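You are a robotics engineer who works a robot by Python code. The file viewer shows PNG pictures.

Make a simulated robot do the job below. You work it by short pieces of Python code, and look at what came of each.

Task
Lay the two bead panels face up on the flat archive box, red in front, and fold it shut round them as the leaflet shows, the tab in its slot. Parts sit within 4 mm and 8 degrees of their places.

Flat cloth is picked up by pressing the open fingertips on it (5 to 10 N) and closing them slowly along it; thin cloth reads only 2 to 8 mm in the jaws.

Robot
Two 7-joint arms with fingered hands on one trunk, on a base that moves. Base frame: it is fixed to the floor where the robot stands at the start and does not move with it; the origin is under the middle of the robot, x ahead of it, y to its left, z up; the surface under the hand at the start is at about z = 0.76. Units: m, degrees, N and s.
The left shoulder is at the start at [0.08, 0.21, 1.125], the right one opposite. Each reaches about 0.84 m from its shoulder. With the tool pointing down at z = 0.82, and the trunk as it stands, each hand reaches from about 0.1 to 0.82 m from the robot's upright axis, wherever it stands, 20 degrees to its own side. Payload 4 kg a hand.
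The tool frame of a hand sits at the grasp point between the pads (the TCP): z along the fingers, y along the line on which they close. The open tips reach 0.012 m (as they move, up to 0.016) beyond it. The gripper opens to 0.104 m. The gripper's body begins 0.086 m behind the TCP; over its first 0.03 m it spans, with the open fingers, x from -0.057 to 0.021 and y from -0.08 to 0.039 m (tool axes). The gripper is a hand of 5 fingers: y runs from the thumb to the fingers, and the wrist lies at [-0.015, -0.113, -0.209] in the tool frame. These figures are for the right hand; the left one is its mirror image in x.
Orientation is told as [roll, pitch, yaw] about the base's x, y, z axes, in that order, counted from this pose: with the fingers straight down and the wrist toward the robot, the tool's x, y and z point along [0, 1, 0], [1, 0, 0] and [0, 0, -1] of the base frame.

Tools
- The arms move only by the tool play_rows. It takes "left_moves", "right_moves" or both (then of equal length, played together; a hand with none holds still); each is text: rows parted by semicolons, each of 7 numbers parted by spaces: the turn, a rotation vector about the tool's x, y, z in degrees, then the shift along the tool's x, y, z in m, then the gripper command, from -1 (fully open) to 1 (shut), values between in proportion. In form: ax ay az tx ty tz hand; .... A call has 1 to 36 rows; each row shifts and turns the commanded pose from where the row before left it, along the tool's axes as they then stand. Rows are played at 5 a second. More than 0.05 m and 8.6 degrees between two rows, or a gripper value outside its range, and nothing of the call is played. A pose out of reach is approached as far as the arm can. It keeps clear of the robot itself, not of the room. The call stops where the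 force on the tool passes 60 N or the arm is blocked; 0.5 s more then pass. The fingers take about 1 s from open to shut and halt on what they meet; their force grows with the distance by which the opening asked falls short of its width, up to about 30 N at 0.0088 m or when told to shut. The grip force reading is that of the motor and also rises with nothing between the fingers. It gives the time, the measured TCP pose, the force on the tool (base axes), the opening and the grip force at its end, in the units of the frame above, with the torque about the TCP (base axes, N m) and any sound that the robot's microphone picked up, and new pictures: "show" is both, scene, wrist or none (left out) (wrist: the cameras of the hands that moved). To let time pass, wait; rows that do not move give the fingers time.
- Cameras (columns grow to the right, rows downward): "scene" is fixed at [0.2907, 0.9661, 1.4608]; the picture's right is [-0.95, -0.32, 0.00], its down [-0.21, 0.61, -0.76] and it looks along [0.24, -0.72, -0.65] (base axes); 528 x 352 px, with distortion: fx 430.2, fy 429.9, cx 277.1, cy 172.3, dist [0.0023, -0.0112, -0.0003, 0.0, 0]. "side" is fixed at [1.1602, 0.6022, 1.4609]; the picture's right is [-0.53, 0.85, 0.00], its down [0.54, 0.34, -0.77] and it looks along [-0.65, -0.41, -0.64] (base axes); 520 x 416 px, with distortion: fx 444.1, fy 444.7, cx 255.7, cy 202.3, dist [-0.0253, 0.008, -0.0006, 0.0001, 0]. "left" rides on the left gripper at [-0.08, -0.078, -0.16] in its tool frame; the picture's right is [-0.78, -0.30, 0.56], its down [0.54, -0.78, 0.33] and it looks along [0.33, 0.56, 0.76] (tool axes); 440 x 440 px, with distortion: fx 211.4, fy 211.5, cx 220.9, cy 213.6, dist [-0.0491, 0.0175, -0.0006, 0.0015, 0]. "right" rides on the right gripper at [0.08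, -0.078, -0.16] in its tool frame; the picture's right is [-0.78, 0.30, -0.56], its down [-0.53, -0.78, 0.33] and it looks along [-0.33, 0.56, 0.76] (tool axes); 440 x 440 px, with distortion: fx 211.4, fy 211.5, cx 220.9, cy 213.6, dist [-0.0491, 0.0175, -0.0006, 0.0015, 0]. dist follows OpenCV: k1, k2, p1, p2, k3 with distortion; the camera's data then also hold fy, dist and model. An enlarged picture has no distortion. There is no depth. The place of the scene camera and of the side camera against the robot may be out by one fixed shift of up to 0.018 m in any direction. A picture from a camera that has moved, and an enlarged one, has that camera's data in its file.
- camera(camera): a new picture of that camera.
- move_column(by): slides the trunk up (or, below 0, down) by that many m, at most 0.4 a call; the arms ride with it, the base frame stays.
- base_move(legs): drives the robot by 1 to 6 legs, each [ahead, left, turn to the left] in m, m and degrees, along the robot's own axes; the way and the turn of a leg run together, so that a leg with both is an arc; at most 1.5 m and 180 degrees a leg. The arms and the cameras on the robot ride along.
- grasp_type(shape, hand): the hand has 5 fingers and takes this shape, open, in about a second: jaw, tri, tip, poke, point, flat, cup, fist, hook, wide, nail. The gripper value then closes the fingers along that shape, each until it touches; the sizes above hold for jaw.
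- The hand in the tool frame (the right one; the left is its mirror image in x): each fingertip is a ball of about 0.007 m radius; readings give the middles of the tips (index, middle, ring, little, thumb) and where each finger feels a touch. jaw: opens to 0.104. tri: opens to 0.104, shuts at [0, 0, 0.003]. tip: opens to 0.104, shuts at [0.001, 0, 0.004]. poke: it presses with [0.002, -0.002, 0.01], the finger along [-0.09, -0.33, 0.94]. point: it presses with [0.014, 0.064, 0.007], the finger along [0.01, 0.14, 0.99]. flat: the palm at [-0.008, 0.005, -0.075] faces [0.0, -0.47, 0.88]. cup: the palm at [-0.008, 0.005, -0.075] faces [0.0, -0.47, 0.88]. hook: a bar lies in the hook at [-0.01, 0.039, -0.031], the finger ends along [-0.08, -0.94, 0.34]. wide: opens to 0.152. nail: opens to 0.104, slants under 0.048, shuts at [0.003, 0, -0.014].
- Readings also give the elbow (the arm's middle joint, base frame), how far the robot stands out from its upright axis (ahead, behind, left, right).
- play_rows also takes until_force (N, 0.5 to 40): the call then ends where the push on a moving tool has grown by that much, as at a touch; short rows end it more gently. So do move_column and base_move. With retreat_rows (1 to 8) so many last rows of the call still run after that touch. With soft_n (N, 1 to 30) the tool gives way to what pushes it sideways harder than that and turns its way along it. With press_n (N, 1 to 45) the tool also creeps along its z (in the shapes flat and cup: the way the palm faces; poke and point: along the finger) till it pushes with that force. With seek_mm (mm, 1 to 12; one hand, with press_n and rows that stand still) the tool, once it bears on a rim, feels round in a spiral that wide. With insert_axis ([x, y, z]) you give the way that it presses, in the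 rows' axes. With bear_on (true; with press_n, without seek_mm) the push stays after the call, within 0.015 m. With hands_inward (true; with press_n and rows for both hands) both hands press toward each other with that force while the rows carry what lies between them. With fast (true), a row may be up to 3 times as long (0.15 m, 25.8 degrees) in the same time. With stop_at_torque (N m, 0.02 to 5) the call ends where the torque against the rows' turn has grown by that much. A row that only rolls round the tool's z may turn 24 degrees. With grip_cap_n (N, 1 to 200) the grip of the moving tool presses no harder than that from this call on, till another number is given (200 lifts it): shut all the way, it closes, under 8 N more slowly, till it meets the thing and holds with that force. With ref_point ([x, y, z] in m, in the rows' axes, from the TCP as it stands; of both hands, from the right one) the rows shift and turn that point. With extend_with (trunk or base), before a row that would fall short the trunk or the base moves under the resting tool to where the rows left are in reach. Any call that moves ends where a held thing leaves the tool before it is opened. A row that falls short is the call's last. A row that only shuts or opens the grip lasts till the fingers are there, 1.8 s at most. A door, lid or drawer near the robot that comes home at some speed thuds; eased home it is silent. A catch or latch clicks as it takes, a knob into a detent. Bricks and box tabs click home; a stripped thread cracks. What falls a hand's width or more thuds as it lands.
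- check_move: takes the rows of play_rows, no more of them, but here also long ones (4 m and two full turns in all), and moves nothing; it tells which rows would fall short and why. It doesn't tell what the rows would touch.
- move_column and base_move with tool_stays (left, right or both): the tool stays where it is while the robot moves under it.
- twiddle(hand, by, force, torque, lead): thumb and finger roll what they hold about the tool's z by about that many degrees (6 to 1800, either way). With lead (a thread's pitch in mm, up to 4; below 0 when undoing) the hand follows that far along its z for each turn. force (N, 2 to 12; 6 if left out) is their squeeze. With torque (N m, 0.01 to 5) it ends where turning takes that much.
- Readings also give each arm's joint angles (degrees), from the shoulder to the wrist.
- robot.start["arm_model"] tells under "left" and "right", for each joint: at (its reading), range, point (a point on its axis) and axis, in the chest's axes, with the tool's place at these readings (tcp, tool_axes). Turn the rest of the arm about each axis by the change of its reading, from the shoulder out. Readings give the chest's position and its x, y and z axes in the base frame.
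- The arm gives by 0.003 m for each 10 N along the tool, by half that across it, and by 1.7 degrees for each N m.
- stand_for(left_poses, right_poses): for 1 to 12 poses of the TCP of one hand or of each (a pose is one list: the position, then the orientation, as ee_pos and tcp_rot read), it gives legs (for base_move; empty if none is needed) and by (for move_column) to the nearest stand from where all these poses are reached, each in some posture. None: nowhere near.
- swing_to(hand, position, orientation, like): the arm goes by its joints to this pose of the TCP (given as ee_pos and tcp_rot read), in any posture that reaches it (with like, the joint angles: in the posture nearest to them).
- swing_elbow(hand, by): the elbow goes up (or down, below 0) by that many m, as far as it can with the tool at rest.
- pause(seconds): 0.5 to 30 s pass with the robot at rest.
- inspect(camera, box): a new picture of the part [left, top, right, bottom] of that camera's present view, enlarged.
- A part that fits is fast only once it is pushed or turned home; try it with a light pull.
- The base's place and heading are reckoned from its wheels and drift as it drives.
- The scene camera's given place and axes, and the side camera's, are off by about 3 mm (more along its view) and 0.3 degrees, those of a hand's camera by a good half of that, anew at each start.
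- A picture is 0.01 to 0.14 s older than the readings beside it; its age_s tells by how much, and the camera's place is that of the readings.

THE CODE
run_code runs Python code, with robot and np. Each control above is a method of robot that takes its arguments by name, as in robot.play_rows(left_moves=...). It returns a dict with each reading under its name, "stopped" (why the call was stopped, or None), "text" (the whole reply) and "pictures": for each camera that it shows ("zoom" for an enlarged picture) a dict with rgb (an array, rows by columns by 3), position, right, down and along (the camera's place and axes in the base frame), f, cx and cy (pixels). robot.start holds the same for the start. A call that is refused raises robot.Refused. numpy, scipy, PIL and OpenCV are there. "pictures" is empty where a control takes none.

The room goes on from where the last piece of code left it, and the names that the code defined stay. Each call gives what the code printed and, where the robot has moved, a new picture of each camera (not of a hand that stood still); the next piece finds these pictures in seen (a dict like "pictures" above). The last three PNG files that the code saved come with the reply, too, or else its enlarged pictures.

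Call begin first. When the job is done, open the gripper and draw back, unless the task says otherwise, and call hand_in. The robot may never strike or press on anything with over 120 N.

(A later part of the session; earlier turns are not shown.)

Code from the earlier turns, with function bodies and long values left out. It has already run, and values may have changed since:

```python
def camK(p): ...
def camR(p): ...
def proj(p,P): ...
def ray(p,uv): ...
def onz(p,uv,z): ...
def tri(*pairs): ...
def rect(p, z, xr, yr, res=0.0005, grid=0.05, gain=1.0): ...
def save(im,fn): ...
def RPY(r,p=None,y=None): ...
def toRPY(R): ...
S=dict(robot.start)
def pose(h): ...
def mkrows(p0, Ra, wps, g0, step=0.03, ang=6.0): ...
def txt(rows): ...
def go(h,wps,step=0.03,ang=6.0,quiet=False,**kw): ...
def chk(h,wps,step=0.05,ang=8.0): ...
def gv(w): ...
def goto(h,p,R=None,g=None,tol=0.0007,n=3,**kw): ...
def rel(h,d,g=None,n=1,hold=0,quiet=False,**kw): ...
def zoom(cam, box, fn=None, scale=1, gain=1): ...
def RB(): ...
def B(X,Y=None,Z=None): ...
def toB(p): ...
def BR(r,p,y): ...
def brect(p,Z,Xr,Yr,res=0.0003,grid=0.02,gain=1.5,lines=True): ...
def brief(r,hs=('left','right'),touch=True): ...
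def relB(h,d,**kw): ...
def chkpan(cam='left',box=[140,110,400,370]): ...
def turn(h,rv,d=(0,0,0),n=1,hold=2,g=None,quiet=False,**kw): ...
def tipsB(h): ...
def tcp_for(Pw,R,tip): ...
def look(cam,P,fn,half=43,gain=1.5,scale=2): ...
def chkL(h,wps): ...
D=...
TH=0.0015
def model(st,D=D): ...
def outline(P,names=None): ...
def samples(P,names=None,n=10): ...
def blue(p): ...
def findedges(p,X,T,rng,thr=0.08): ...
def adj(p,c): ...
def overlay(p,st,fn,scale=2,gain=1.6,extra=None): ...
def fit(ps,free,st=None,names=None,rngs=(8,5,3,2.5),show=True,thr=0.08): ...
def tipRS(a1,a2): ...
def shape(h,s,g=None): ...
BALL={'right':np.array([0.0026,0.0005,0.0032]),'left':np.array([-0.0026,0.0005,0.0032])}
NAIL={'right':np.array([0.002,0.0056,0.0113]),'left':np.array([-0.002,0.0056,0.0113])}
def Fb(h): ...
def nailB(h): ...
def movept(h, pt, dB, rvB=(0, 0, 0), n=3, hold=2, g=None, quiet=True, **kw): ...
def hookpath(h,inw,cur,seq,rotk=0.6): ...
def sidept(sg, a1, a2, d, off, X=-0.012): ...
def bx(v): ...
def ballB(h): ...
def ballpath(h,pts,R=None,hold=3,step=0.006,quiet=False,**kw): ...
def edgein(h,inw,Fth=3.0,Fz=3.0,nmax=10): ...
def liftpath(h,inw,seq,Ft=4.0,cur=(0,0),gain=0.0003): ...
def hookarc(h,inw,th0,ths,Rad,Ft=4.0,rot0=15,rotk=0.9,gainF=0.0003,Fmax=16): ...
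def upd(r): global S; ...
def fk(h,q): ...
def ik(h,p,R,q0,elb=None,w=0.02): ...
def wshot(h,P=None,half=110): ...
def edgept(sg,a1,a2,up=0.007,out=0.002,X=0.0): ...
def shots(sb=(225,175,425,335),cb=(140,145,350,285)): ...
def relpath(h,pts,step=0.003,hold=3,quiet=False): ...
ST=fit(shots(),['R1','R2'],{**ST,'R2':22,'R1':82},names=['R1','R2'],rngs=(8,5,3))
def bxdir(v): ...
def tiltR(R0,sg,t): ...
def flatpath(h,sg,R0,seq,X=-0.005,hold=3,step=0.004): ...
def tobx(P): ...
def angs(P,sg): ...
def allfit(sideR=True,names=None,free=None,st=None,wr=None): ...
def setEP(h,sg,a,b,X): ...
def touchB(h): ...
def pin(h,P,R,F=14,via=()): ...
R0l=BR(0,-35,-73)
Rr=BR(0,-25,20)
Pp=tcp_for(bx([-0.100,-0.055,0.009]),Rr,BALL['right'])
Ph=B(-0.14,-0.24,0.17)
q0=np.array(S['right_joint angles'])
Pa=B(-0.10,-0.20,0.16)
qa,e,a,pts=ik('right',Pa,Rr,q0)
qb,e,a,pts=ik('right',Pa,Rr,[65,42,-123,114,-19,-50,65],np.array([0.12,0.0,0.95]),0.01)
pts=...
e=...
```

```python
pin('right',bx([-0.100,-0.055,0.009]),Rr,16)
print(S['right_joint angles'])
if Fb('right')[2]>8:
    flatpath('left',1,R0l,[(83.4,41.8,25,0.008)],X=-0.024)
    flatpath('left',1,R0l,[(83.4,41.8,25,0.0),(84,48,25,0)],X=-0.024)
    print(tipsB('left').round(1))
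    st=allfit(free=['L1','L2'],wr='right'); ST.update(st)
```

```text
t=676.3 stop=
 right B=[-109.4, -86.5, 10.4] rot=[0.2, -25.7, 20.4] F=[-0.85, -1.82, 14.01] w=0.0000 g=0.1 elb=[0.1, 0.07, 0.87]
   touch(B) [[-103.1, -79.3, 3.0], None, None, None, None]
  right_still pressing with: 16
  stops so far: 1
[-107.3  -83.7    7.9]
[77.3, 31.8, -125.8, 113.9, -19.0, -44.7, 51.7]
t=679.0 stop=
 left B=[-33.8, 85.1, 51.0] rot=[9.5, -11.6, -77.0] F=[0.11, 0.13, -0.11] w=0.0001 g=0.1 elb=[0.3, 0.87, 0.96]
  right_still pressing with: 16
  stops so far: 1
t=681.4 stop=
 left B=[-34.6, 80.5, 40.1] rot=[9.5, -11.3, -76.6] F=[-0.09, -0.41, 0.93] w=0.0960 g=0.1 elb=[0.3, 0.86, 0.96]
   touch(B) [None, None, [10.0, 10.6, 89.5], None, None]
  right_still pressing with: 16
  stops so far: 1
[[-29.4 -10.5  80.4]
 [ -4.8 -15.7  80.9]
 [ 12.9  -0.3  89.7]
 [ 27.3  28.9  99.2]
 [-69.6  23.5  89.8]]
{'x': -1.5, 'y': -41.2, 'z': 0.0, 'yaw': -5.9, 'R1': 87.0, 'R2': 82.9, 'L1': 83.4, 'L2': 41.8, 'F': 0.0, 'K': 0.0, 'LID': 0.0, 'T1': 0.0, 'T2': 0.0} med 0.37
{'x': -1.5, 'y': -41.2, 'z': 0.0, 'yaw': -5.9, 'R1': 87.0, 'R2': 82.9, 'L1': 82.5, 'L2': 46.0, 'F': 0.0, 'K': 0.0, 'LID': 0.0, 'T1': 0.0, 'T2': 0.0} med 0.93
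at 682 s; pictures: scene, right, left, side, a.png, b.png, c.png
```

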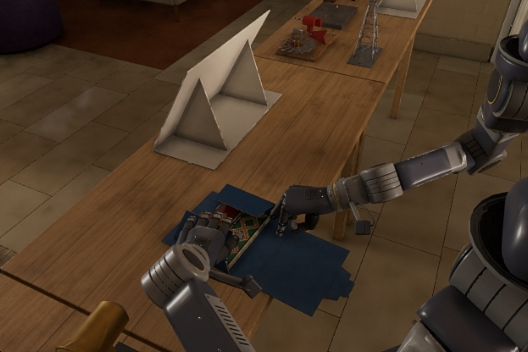

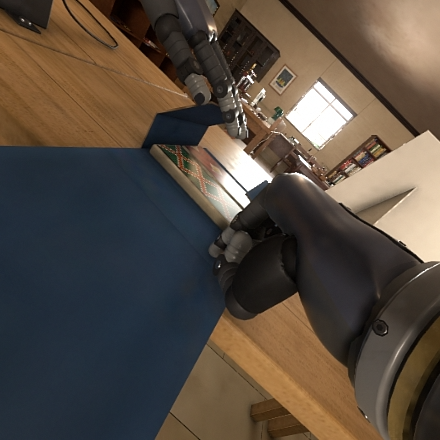

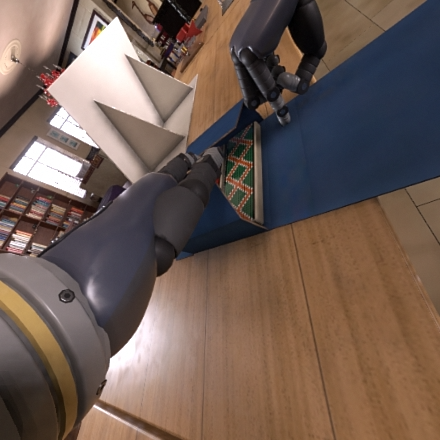

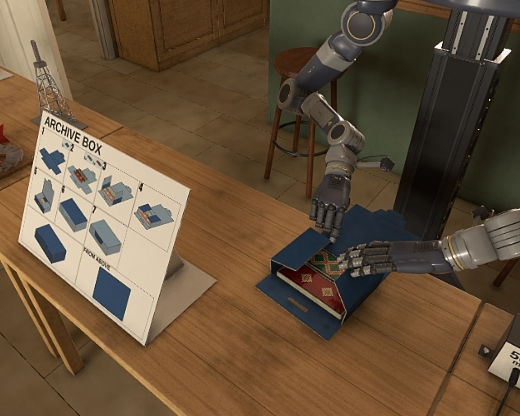

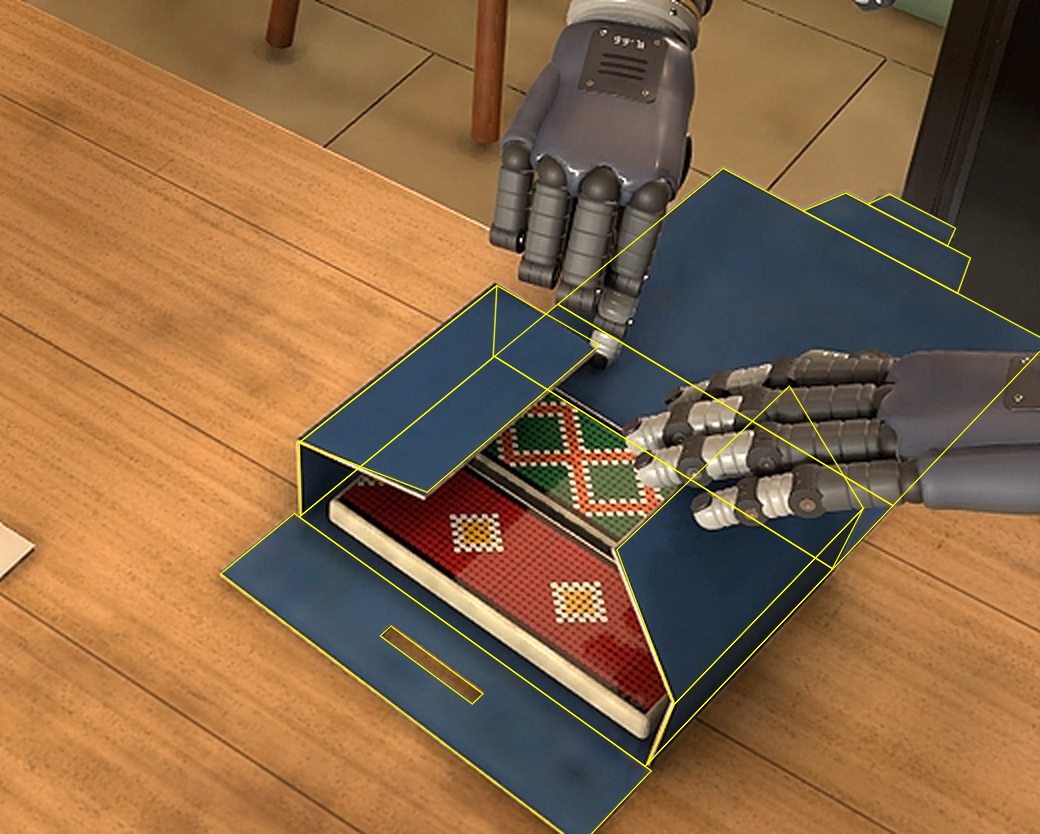

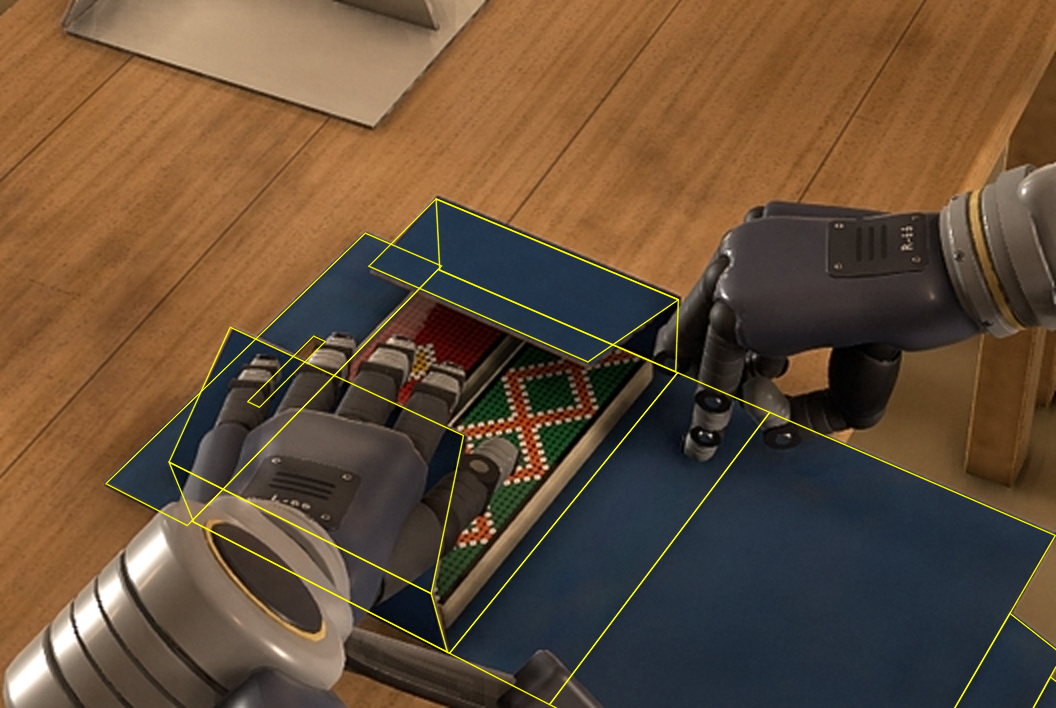

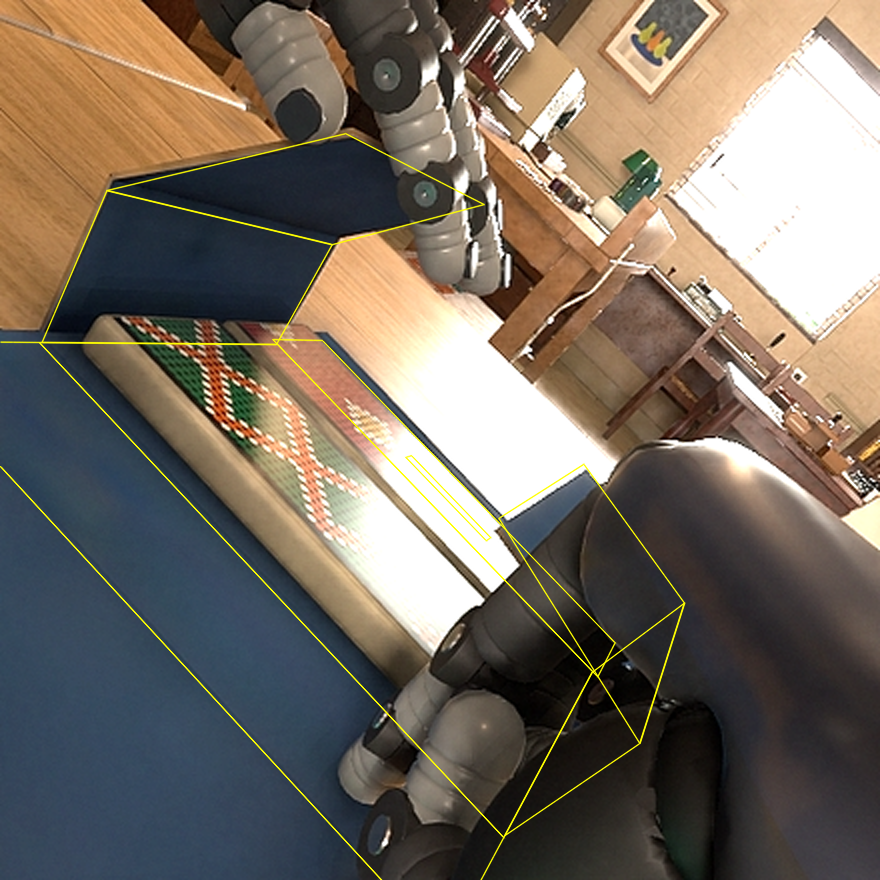

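```python
setEP('left',1,82.5,46,-0.024)
flatpath('left',1,R0l,[(86,58,26,0),(88,72,28,0)],X=-0.029,step=0.003)
print(tipsB('left').round(1))
ps=shots(sb=(210,170,420,338)); st=fit(ps,['L1','L2'],st={**ST,'L1':88,'L2':70},names=['L1','L2'],show=False)
flatpath('left',1,R0l,[(88,88,28,0)],X=-0.032,step=0.003)
print(tipsB('left').round(1))
ps=shots(sb=(210,170,420,338)); st=fit(ps,['L1','L2'],st={**ST,'L1':90,'L2':86},names=['L1','L2'])
```

```text
EP [ 0.0063  0.074  -0.0383]
t=684.8 stop=
 left B=[-41.6, 57.9, 17.1] rot=[10.8, -8.9, -77.3] F=[-0.62, -0.66, 1.39] w=0.0002 g=0.1 elb=[0.3, 0.85, 0.95]
   touch(B) [[-45.8, -6.8, 65.7], None, [-0.0, -11.1, 66.2], None, None]
  right_still pressing with: 16
  stops so far: 1
[[-37.7 -34.9  53.3]
 [-12.8 -40.8  54.9]
 [  5.7 -26.2  62.9]
 [ 19.    3.   74.5]
 [-77.7  -1.   63.7]]
{'x': -1.5, 'y': -41.2, 'z': 0.0, 'yaw': -5.9, 'R1': 87.0, 'R2': 82.9, 'L1': 89.4, 'L2': 72.4, 'F': 0.0, 'K': 0.0, 'LID': 0.0, 'T1': 0.0, 'T2': 0.0} med 1.0
t=686.6 stop=
 left B=[-46.6, 56.5, 1.2] rot=[10.7, -8.6, -77.0] F=[0.37, -1.34, 1.5] w=0.0002 g=0.1 elb=[0.3, 0.85, 0.94]
   touch(B) [[-49.7, -10.1, 48.8], None, [-2.7, -14.5, 48.5], None, None]
  right_still pressing with: 16
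  stops so far: 1
[[-42.2 -36.5  36.9]
 [-17.2 -42.2  38.5]
 [  1.2 -27.5  44.6]
 [ 14.5   1.6  58.2]
 [-82.3  -2.9  47.6]]
{'x': -1.5, 'y': -41.2, 'z': 0.0, 'yaw': -5.9, 'R1': 87.0, 'R2': 82.9, 'L1': 91.5, 'L2': 89.5, 'F': 0.0, 'K': 0.0, 'LID': 0.0, 'T1': 0.0, 'T2': 0.0} med 0.7
at 687 s; pictures: scene, left, side, a.png, b.png
```

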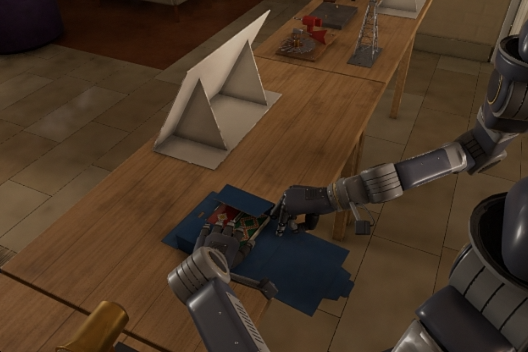

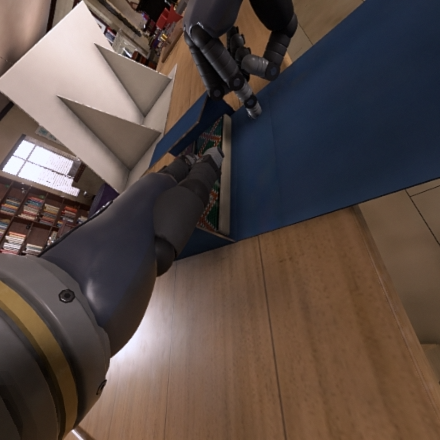

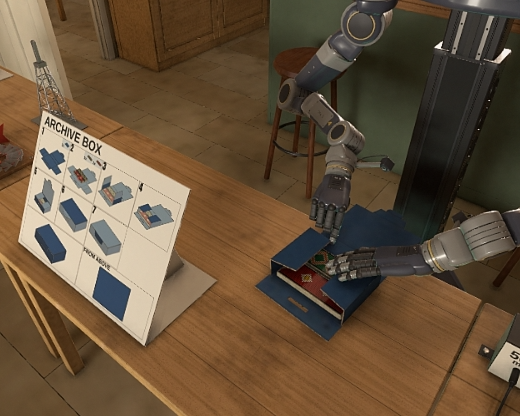

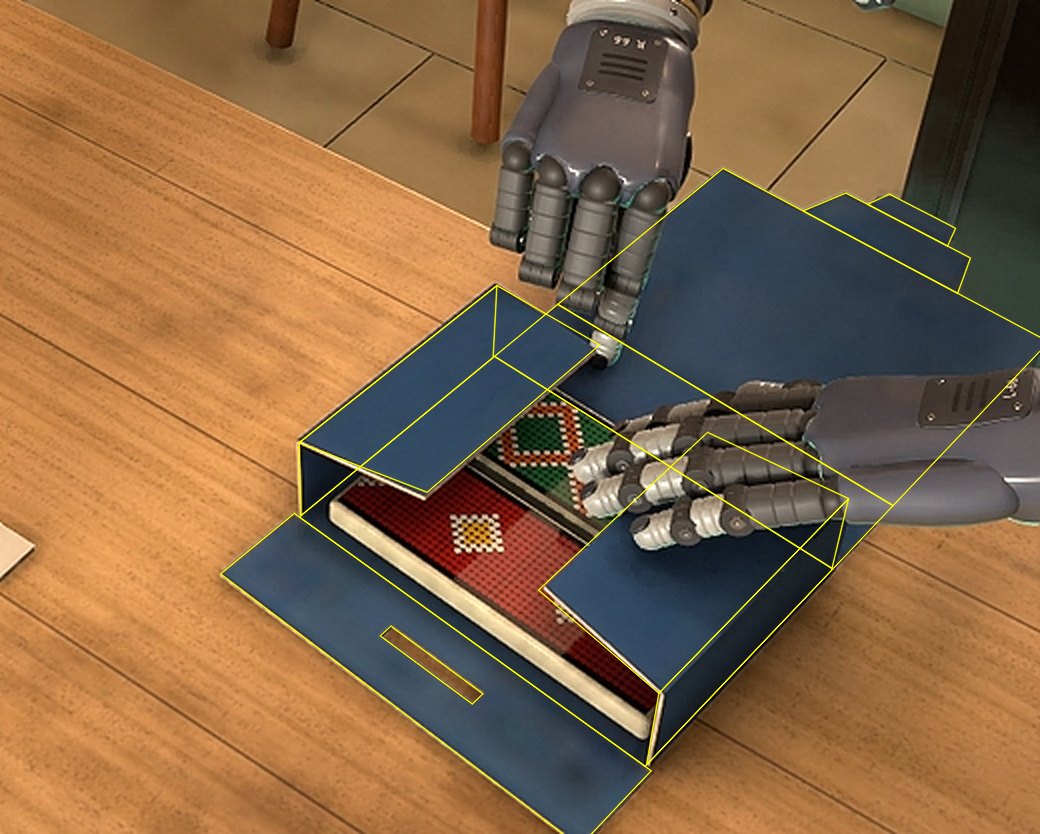

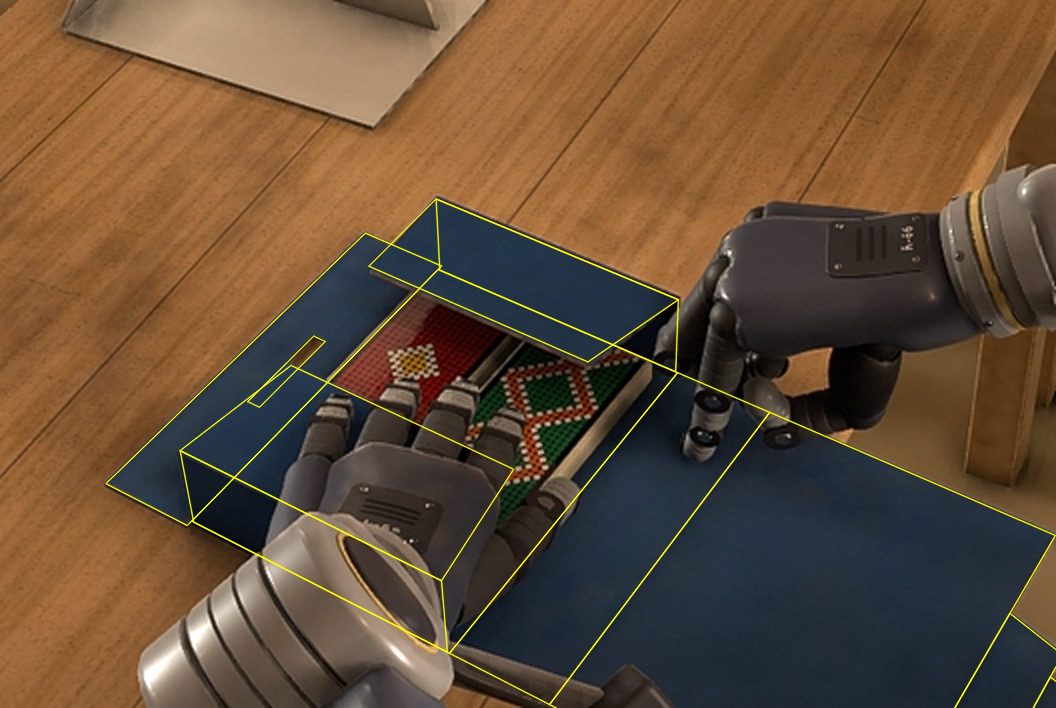

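```python
p,R=pose('left')
relpath('left',[p,p+bxdir([-0.002,0.010,-0.003]),p+bxdir([-0.002,0.019,-0.010])],step=0.0025)
print(tipsB('left').round(1))
ps=shots(sb=(210,170,420,338)); st=fit(ps,['L1','L2'],st={**ST,'L1':84,'L2':107},names=['L1','L2'])
```

```text
t=689.4 stop=
 left B=[-44.3, 76.1, -9.7] rot=[10.7, -8.6, -77.1] F=[0.42, -1.3, 1.11] w=0.0002 g=0.0 elb=[0.29, 0.86, 0.94]
   touch(B) [None, None, [0.9, 4.3, 36.1], None, None]
  right_still pressing with: 16
  stops so far: 1
   ball [-39.6 -17.2  25.2]
[[-39.6 -17.2  25.2]
 [-15.1 -22.6  27.6]
 [  3.8  -6.7  33.1]
 [ 16.6  21.2  47.3]
 [-80.1  16.9  36.7]]
{'x': -1.5, 'y': -41.2, 'z': 0.0, 'yaw': -5.9, 'R1': 87.0, 'R2': 82.9, 'L1': 84.8, 'L2': 105.0, 'F': 0.0, 'K': 0.0, 'LID': 0.0, 'T1': 0.0, 'T2': 0.0} med 0.61
at 690 s; pictures: scene, left, side, a.png, b.png
```

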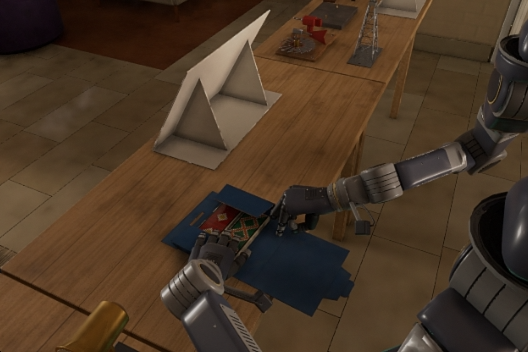

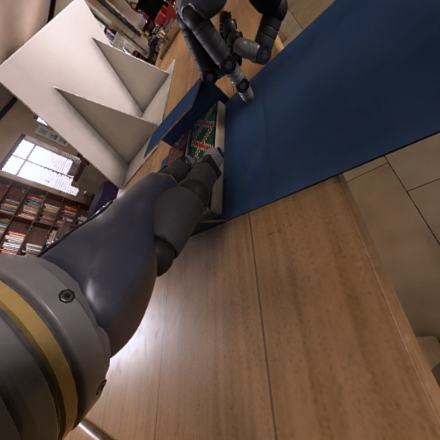

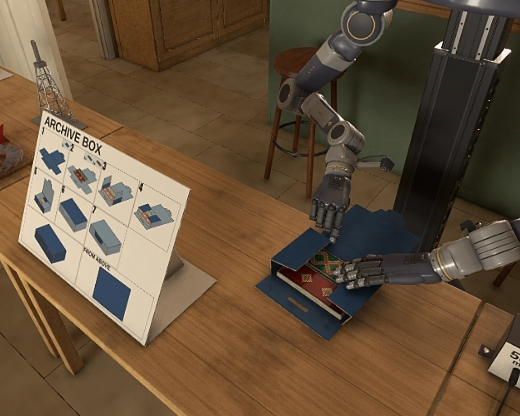

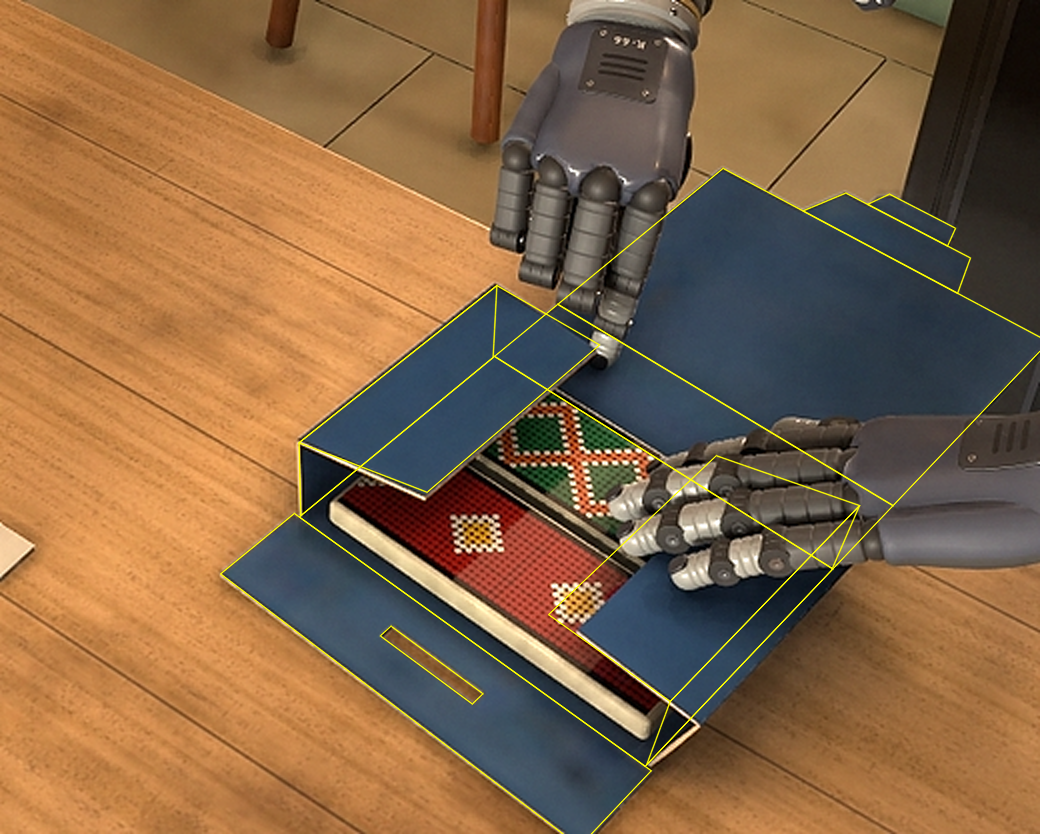

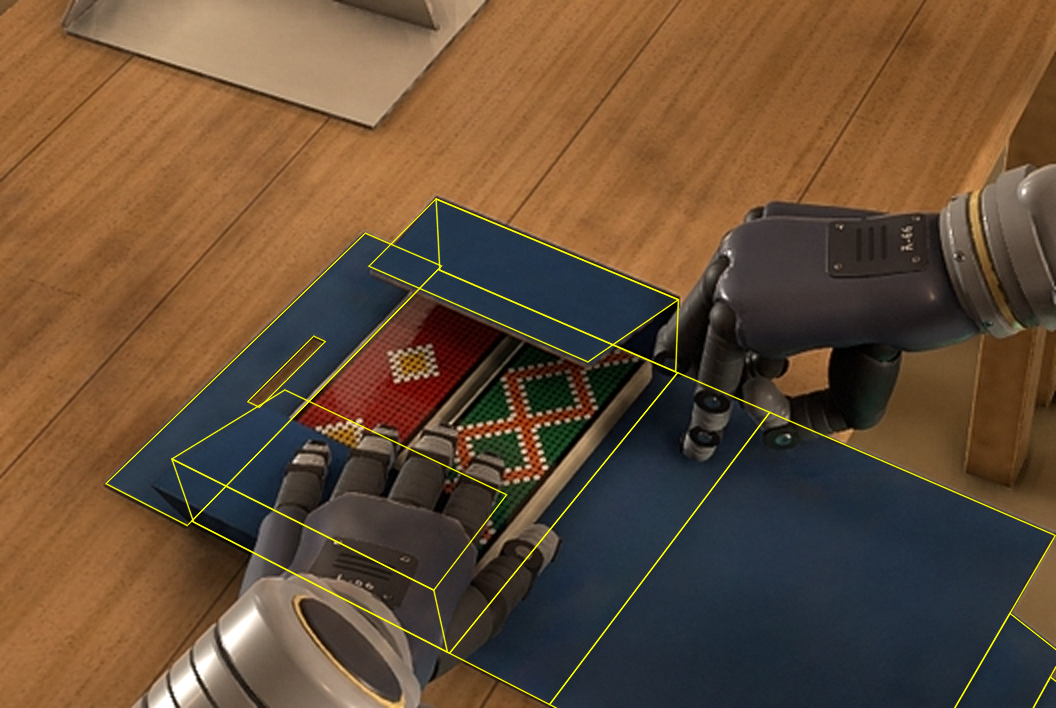

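```python
st=fit(ps,['L1','L2'],st={**ST,'L1':66,'L2':118},names=['L1','L2'],show=False)
print(angs(B(0.0009,0.0043,0.035),1))
p,R=pose('left')
relpath('left',[p,p+bxdir([0,-0.005,-0.002])],step=0.0025)
ps=shots(sb=(210,170,420,338)); st=fit(ps,['L1','L2'],st={**ST,'L1':73,'L2':116},names=['L1','L2'],show=False)
upd(robot.pause(seconds=3))
p,R=pose('left')
relpath('left',[p,p+bxdir([0,-0.008,0.012]),p+bxdir([0,-0.008,0.04]),p+bxdir([0,0.005,0.075])],step=0.006)
ps=shots(sb=(210,170,420,338)); st=fit(ps,['L1','L2'],st={**ST,'L1':81,'L2':86},names=['L1','L2']); ST.update(st)
```

```text
{'x': -1.5, 'y': -41.2, 'z': 0.0, 'yaw': -5.9, 'R1': 87.0, 'R2': 82.9, 'L1': 71.1, 'L2': 119.3, 'F': 0.0, 'K': 0.0, 'LID': 0.0, 'T1': 0.0, 'T2': 0.0} med 0.85
(np.float64(64.9), np.float64(120.4))
t=691.2 stop=
 left B=[-46.0, 71.6, -11.2] rot=[10.7, -8.6, -77.0] F=[0.43, -1.13, 0.44] w=0.0002 g=0.0 elb=[0.29, 0.85, 0.94]
   touch(B) [None, None, [-1.7, 0.3, 34.4], None, None]
  right_still pressing with: 16
  stops so far: 1
   ball [-41.1 -21.7  23.7]
{'x': -1.5, 'y': -41.2, 'z': 0.0, 'yaw': -5.9, 'R1': 87.0, 'R2': 82.9, 'L1': 75.6, 'L2': 117.6, 'F': 0.0, 'K': 0.0, 'LID': 0.0, 'T1': 0.0, 'T2': 0.0} med 0.72
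t=698.0 stop=
 left B=[-46.3, 76.0, 64.1] rot=[10.7, -8.6, -77.0] F=[-0.15, 0.41, 0.29] w=0.0002 g=0.1 elb=[0.31, 0.87, 0.98]
  right_still pressing with: 16
  stops so far: 1
   ball [-41.4 -17.3  99. ]
{'x': -1.5, 'y': -41.2, 'z': 0.0, 'yaw': -5.9, 'R1': 87.0, 'R2': 82.9, 'L1': 80.3, 'L2': 87.0, 'F': 0.0, 'K': 0.0, 'LID': 0.0, 'T1': 0.0, 'T2': 0.0} med 1.48
at 698 s; pictures: scene, left, side, a.png, b.png
```

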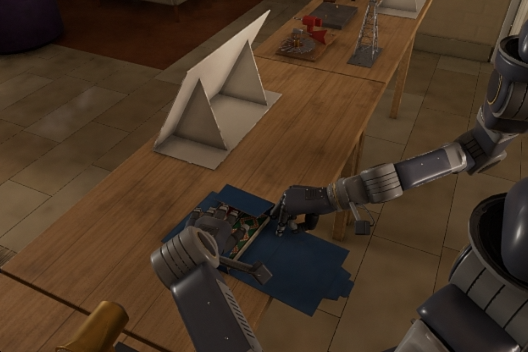

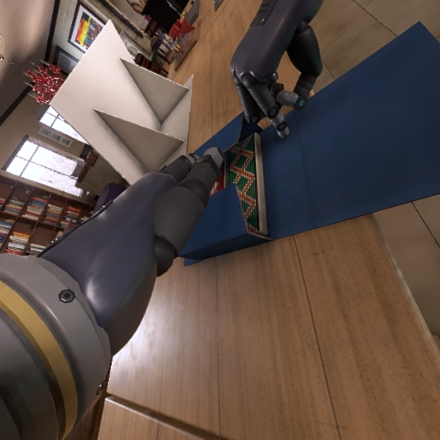

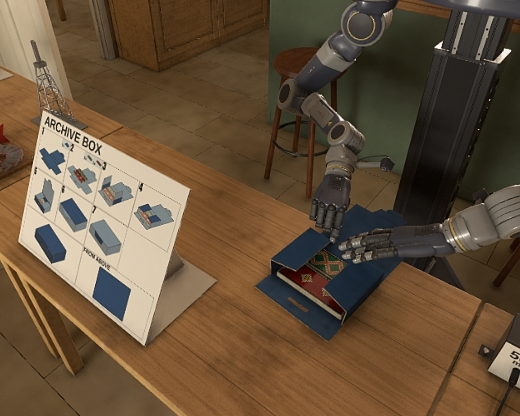

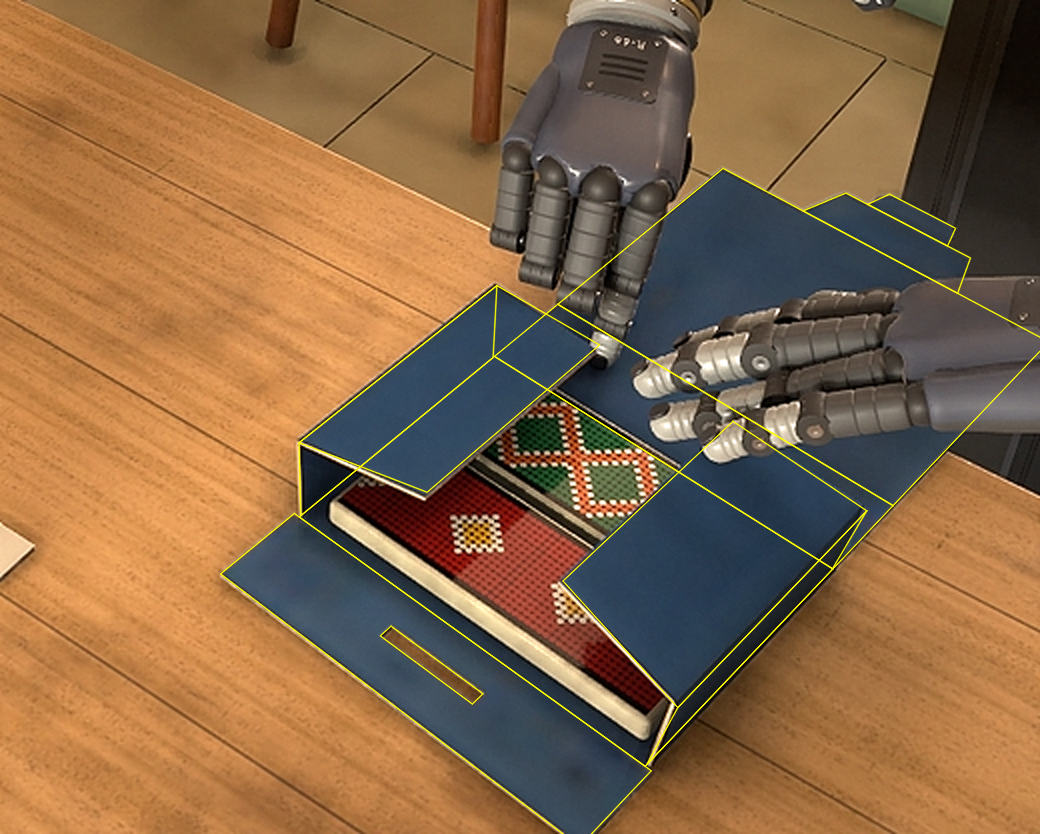

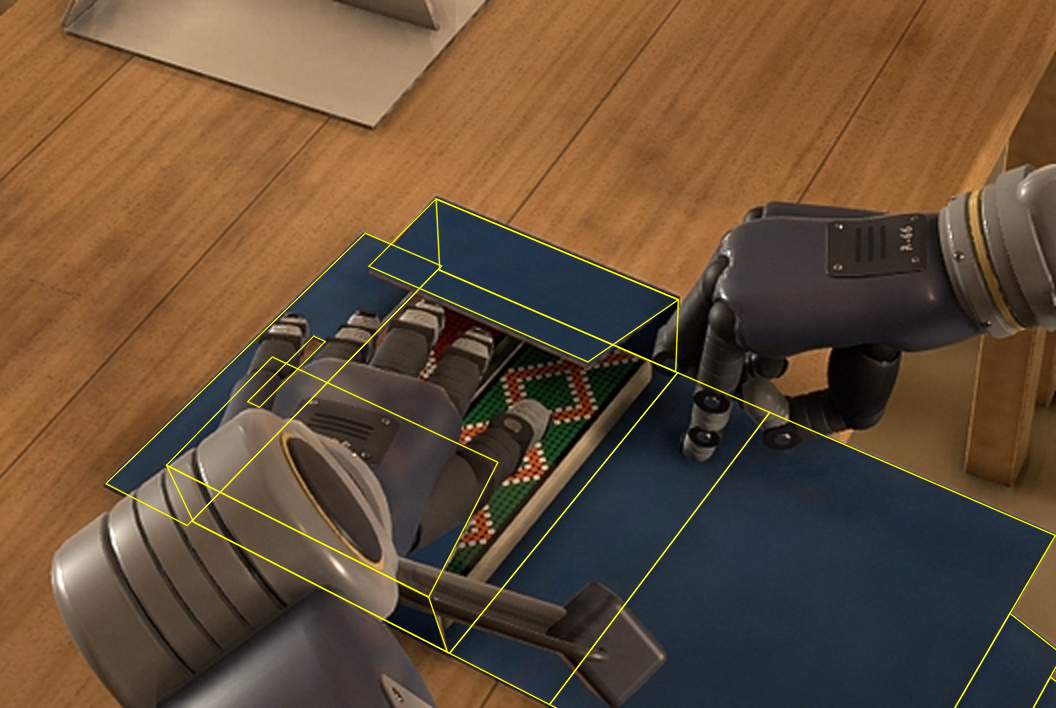

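```python
print(NAIL,BALL)
p,R=pose('left')
go('left',[(p+[0,0,0.04],R,None),(B(-0.04,0.09,0.13),BR(-10,-18,-40),None),(B(-0.02,0.10,0.12),BR(-20,-20,-6),None)],quiet=True)
shape('left','poke',1)
Rl=BR(-20,-20,-6)
def wallpt(sg,a,d,off,X=0.0):
    A=np.radians(a); return bx([X,sg*(D['b']+d*np.cos(A)+off*np.sin(A)),TH+d*np.sin(A)-off*np.cos(A)])
ballpath('left',[wallpt(1,81,0.033,0.025)+[0,0,0.04],wallpt(1,81,0.033,0.02)],Rl,step=0.015)
ballpath('left',[wallpt(1,a,0.033,0.008) for a in (81,90,100,106)],Rl,step=0.003)
ps=shots(sb=(210,170,420,338)); st=fit(ps,['L1','L2'],st={**ST,'L1':106,'L2':86},names=['L1','L2'])
```

```text
{'right': array([0.002 , 0.0032, 0.011 ]), 'left': array([-0.002 ,  0.0032,  0.011 ])} {'right': array([0.0026, 0.0005, 0.0032]), 'left': array([-0.0026,  0.0002,  0.0032])}
t=704.9 stop=
 left B=[9.8, 75.2, 32.8] rot=[-20.1, -20.3, -6.1] F=[-0.24, 0.0, -0.14] w=0.0002 g=0.0 elb=[0.23, 0.82, 0.88]
  right_still pressing with: 16
  stops so far: 1
   ball [10.9 70.8 31.7]
t=707.8 stop=
 left B=[8.0, 48.6, 38.0] rot=[-20.1, -19.7, -5.8] F=[0.16, 0.73, -0.19] w=0.0002 g=0.0 elb=[0.23, 0.8, 0.87]
   touch(B) [[10.6, 40.6, 34.1], None, None, None, None]
  right_still pressing with: 16
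  stops so far: 1
   ball [ 9.8 45.5 36.6]
{'x': -1.5, 'y': -41.2, 'z': 0.0, 'yaw': -5.9, 'R1': 87.0, 'R2': 82.9, 'L1': 99.8, 'L2': 86.7, 'F': 0.0, 'K': 0.0, 'LID': 0.0, 'T1': 0.0, 'T2': 0.0} med 0.43
at 708 s; pictures: scene, left, side, a.png, b.png
```

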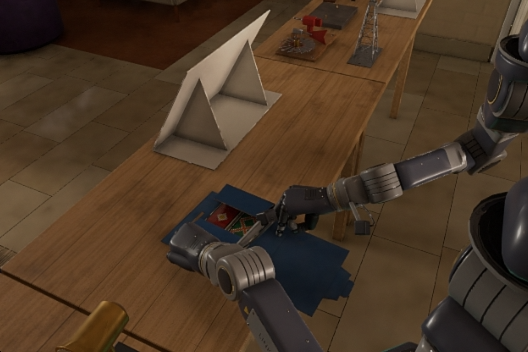

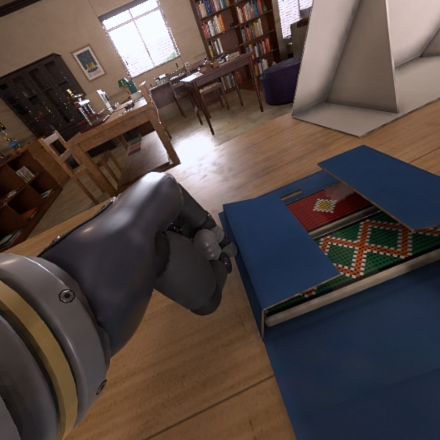

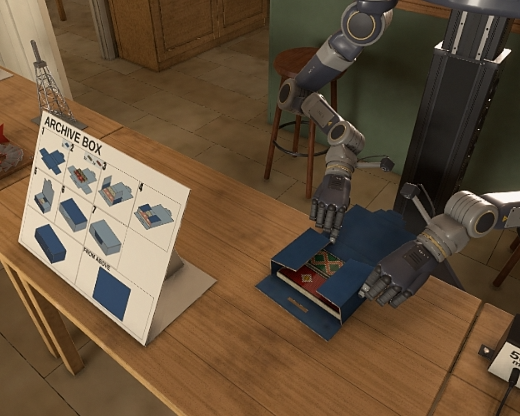

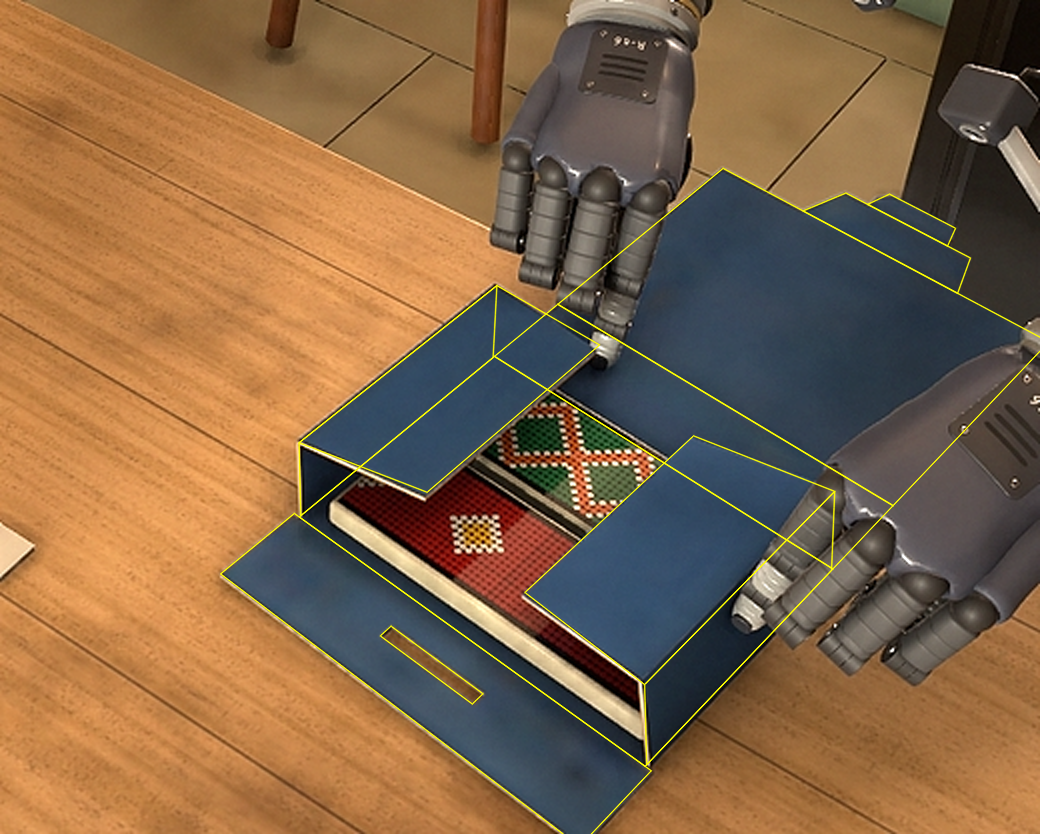

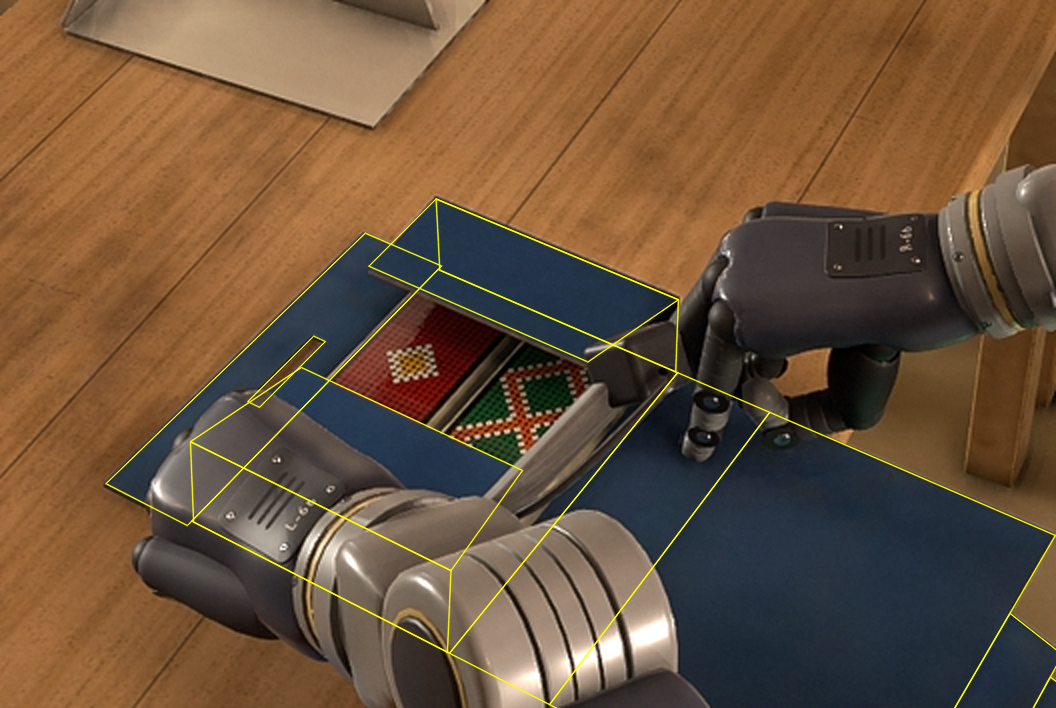

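```python
p,R=pose('left')
relpath('left',[p,p+bxdir([0,-0.0065,-0.002])],step=0.002)
ps=shots(sb=(210,170,420,338)); st=fit(ps,['L1','L2'],st={**ST,'L1':110,'L2':86},names=['L1','L2'],show=False)
upd(robot.pause(seconds=5))
p,R=pose('left')
relpath('left',[p,p+bxdir([0,0.03,0.0]),p+bxdir([-0.01,0.05,0.10])],step=0.01)
ps=shots(sb=(210,170,420,338)); st=fit(ps,['L1','L2','R1','R2'],st={**ST,'L1':85,'L2':86},names=['L1','L2','R1','R2']); ST.update(st)
```

```text
t=709.3 stop=
 left B=[7.3, 42.5, 36.2] rot=[-19.9, -19.8, -5.6] F=[1.29, 3.81, 0.86] w=0.0002 g=0.0 elb=[0.24, 0.8, 0.87]
   touch(B) [[11.9, 33.7, 30.4], None, None, None, None]
  right_still pressing with: 16
  stops so far: 1
   ball [ 8.2 39.2 33.8]
{'x': -1.5, 'y': -41.2, 'z': 0.0, 'yaw': -5.9, 'R1': 87.0, 'R2': 82.9, 'L1': 110.8, 'L2': 87.1, 'F': 0.0, 'K': 0.0, 'LID': 0.0, 'T1': 0.0, 'T2': 0.0} med 0.37
t=717.8 stop=
 left B=[3.2, 88.4, 133.7] rot=[-20.2, -19.7, -5.8] F=[-0.0, -0.08, -0.06] w=0.0002 g=0.0 elb=[0.26, 0.84, 0.91]
  right_still pressing with: 16
  stops so far: 1
   ball [  4.1  84.4 132.5]
{'x': -1.5, 'y': -41.2, 'z': 0.0, 'yaw': -5.9, 'R1': 85.6, 'R2': 85.7, 'L1': 93.9, 'L2': 89.1, 'F': 0.0, 'K': 0.0, 'LID': 0.0, 'T1': 0.0, 'T2': 0.0} med 0.71
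at 718 s; pictures: scene, left, side, a.png, b.png
```

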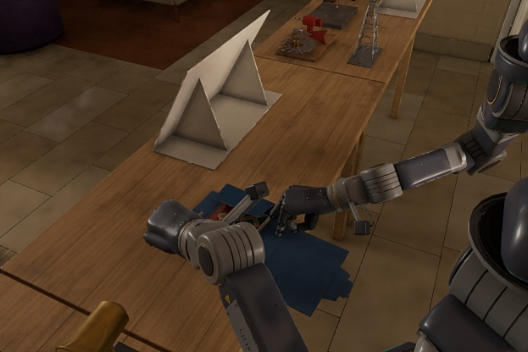

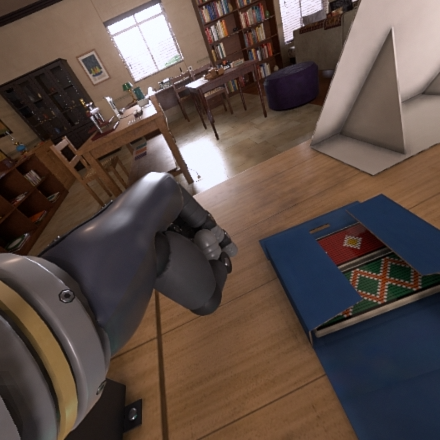

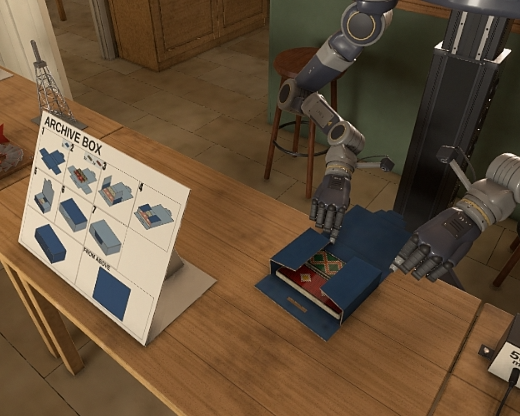

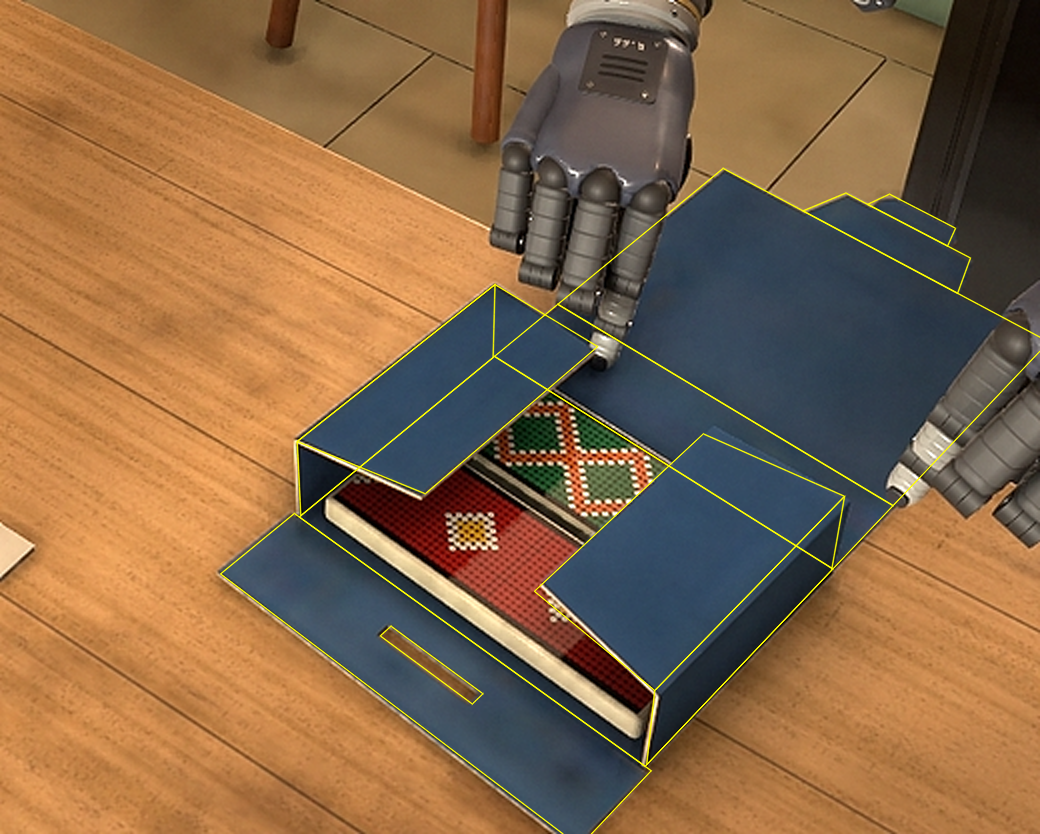

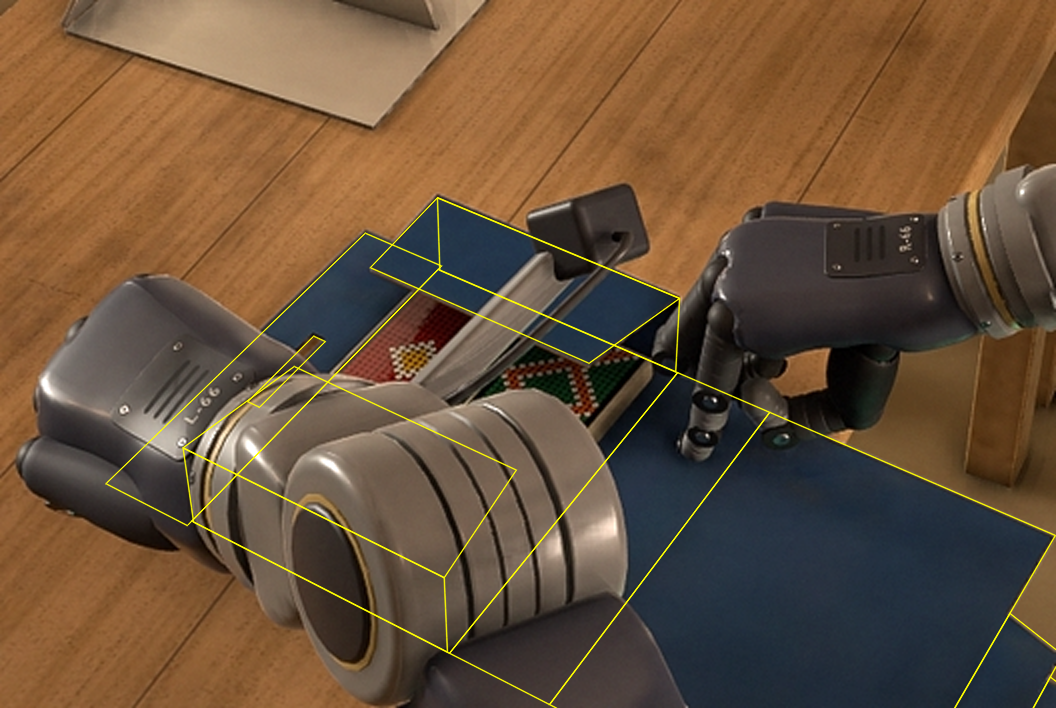

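```python
go('left',[(B(0.03,0.10,0.18),BR(0,-10,-6),None),(B(0.16,0.06,0.16),BR(0,0,-6),None)])
st=allfit(st={**ST,'L1':91,'L2':87}); ST.update(st)
```

```text
t=720.1 stop=
 left B=[160.1, 65.0, 162.8] rot=[0.2, -0.3, -6.2] F=[-1.1, 0.89, -0.2] w=0.0002 g=0.1 elb=[0.43, 0.72, 1.06]
  right_still pressing with: 16
  stops so far: 1
{'x': -0.6, 'y': -41.5, 'z': 0.0, 'yaw': -6.3, 'R1': 85.6, 'R2': 85.7, 'L1': 91, 'L2': 87, 'F': 0.0, 'K': 0.0, 'LID': 0.0, 'T1': 0.0, 'T2': 0.0} med 0.34
{'x': -0.6, 'y': -41.5, 'z': 0.0, 'yaw': -6.3, 'R1': 88.5, 'R2': 83.7, 'L1': 85.6, 'L2': 84.7, 'F': 0.0, 'K': 0.0, 'LID': 0.0, 'T1': 0.0, 'T2': 0.0} med 0.77
at 720 s; pictures: scene, left, side, a.png, b.png
```

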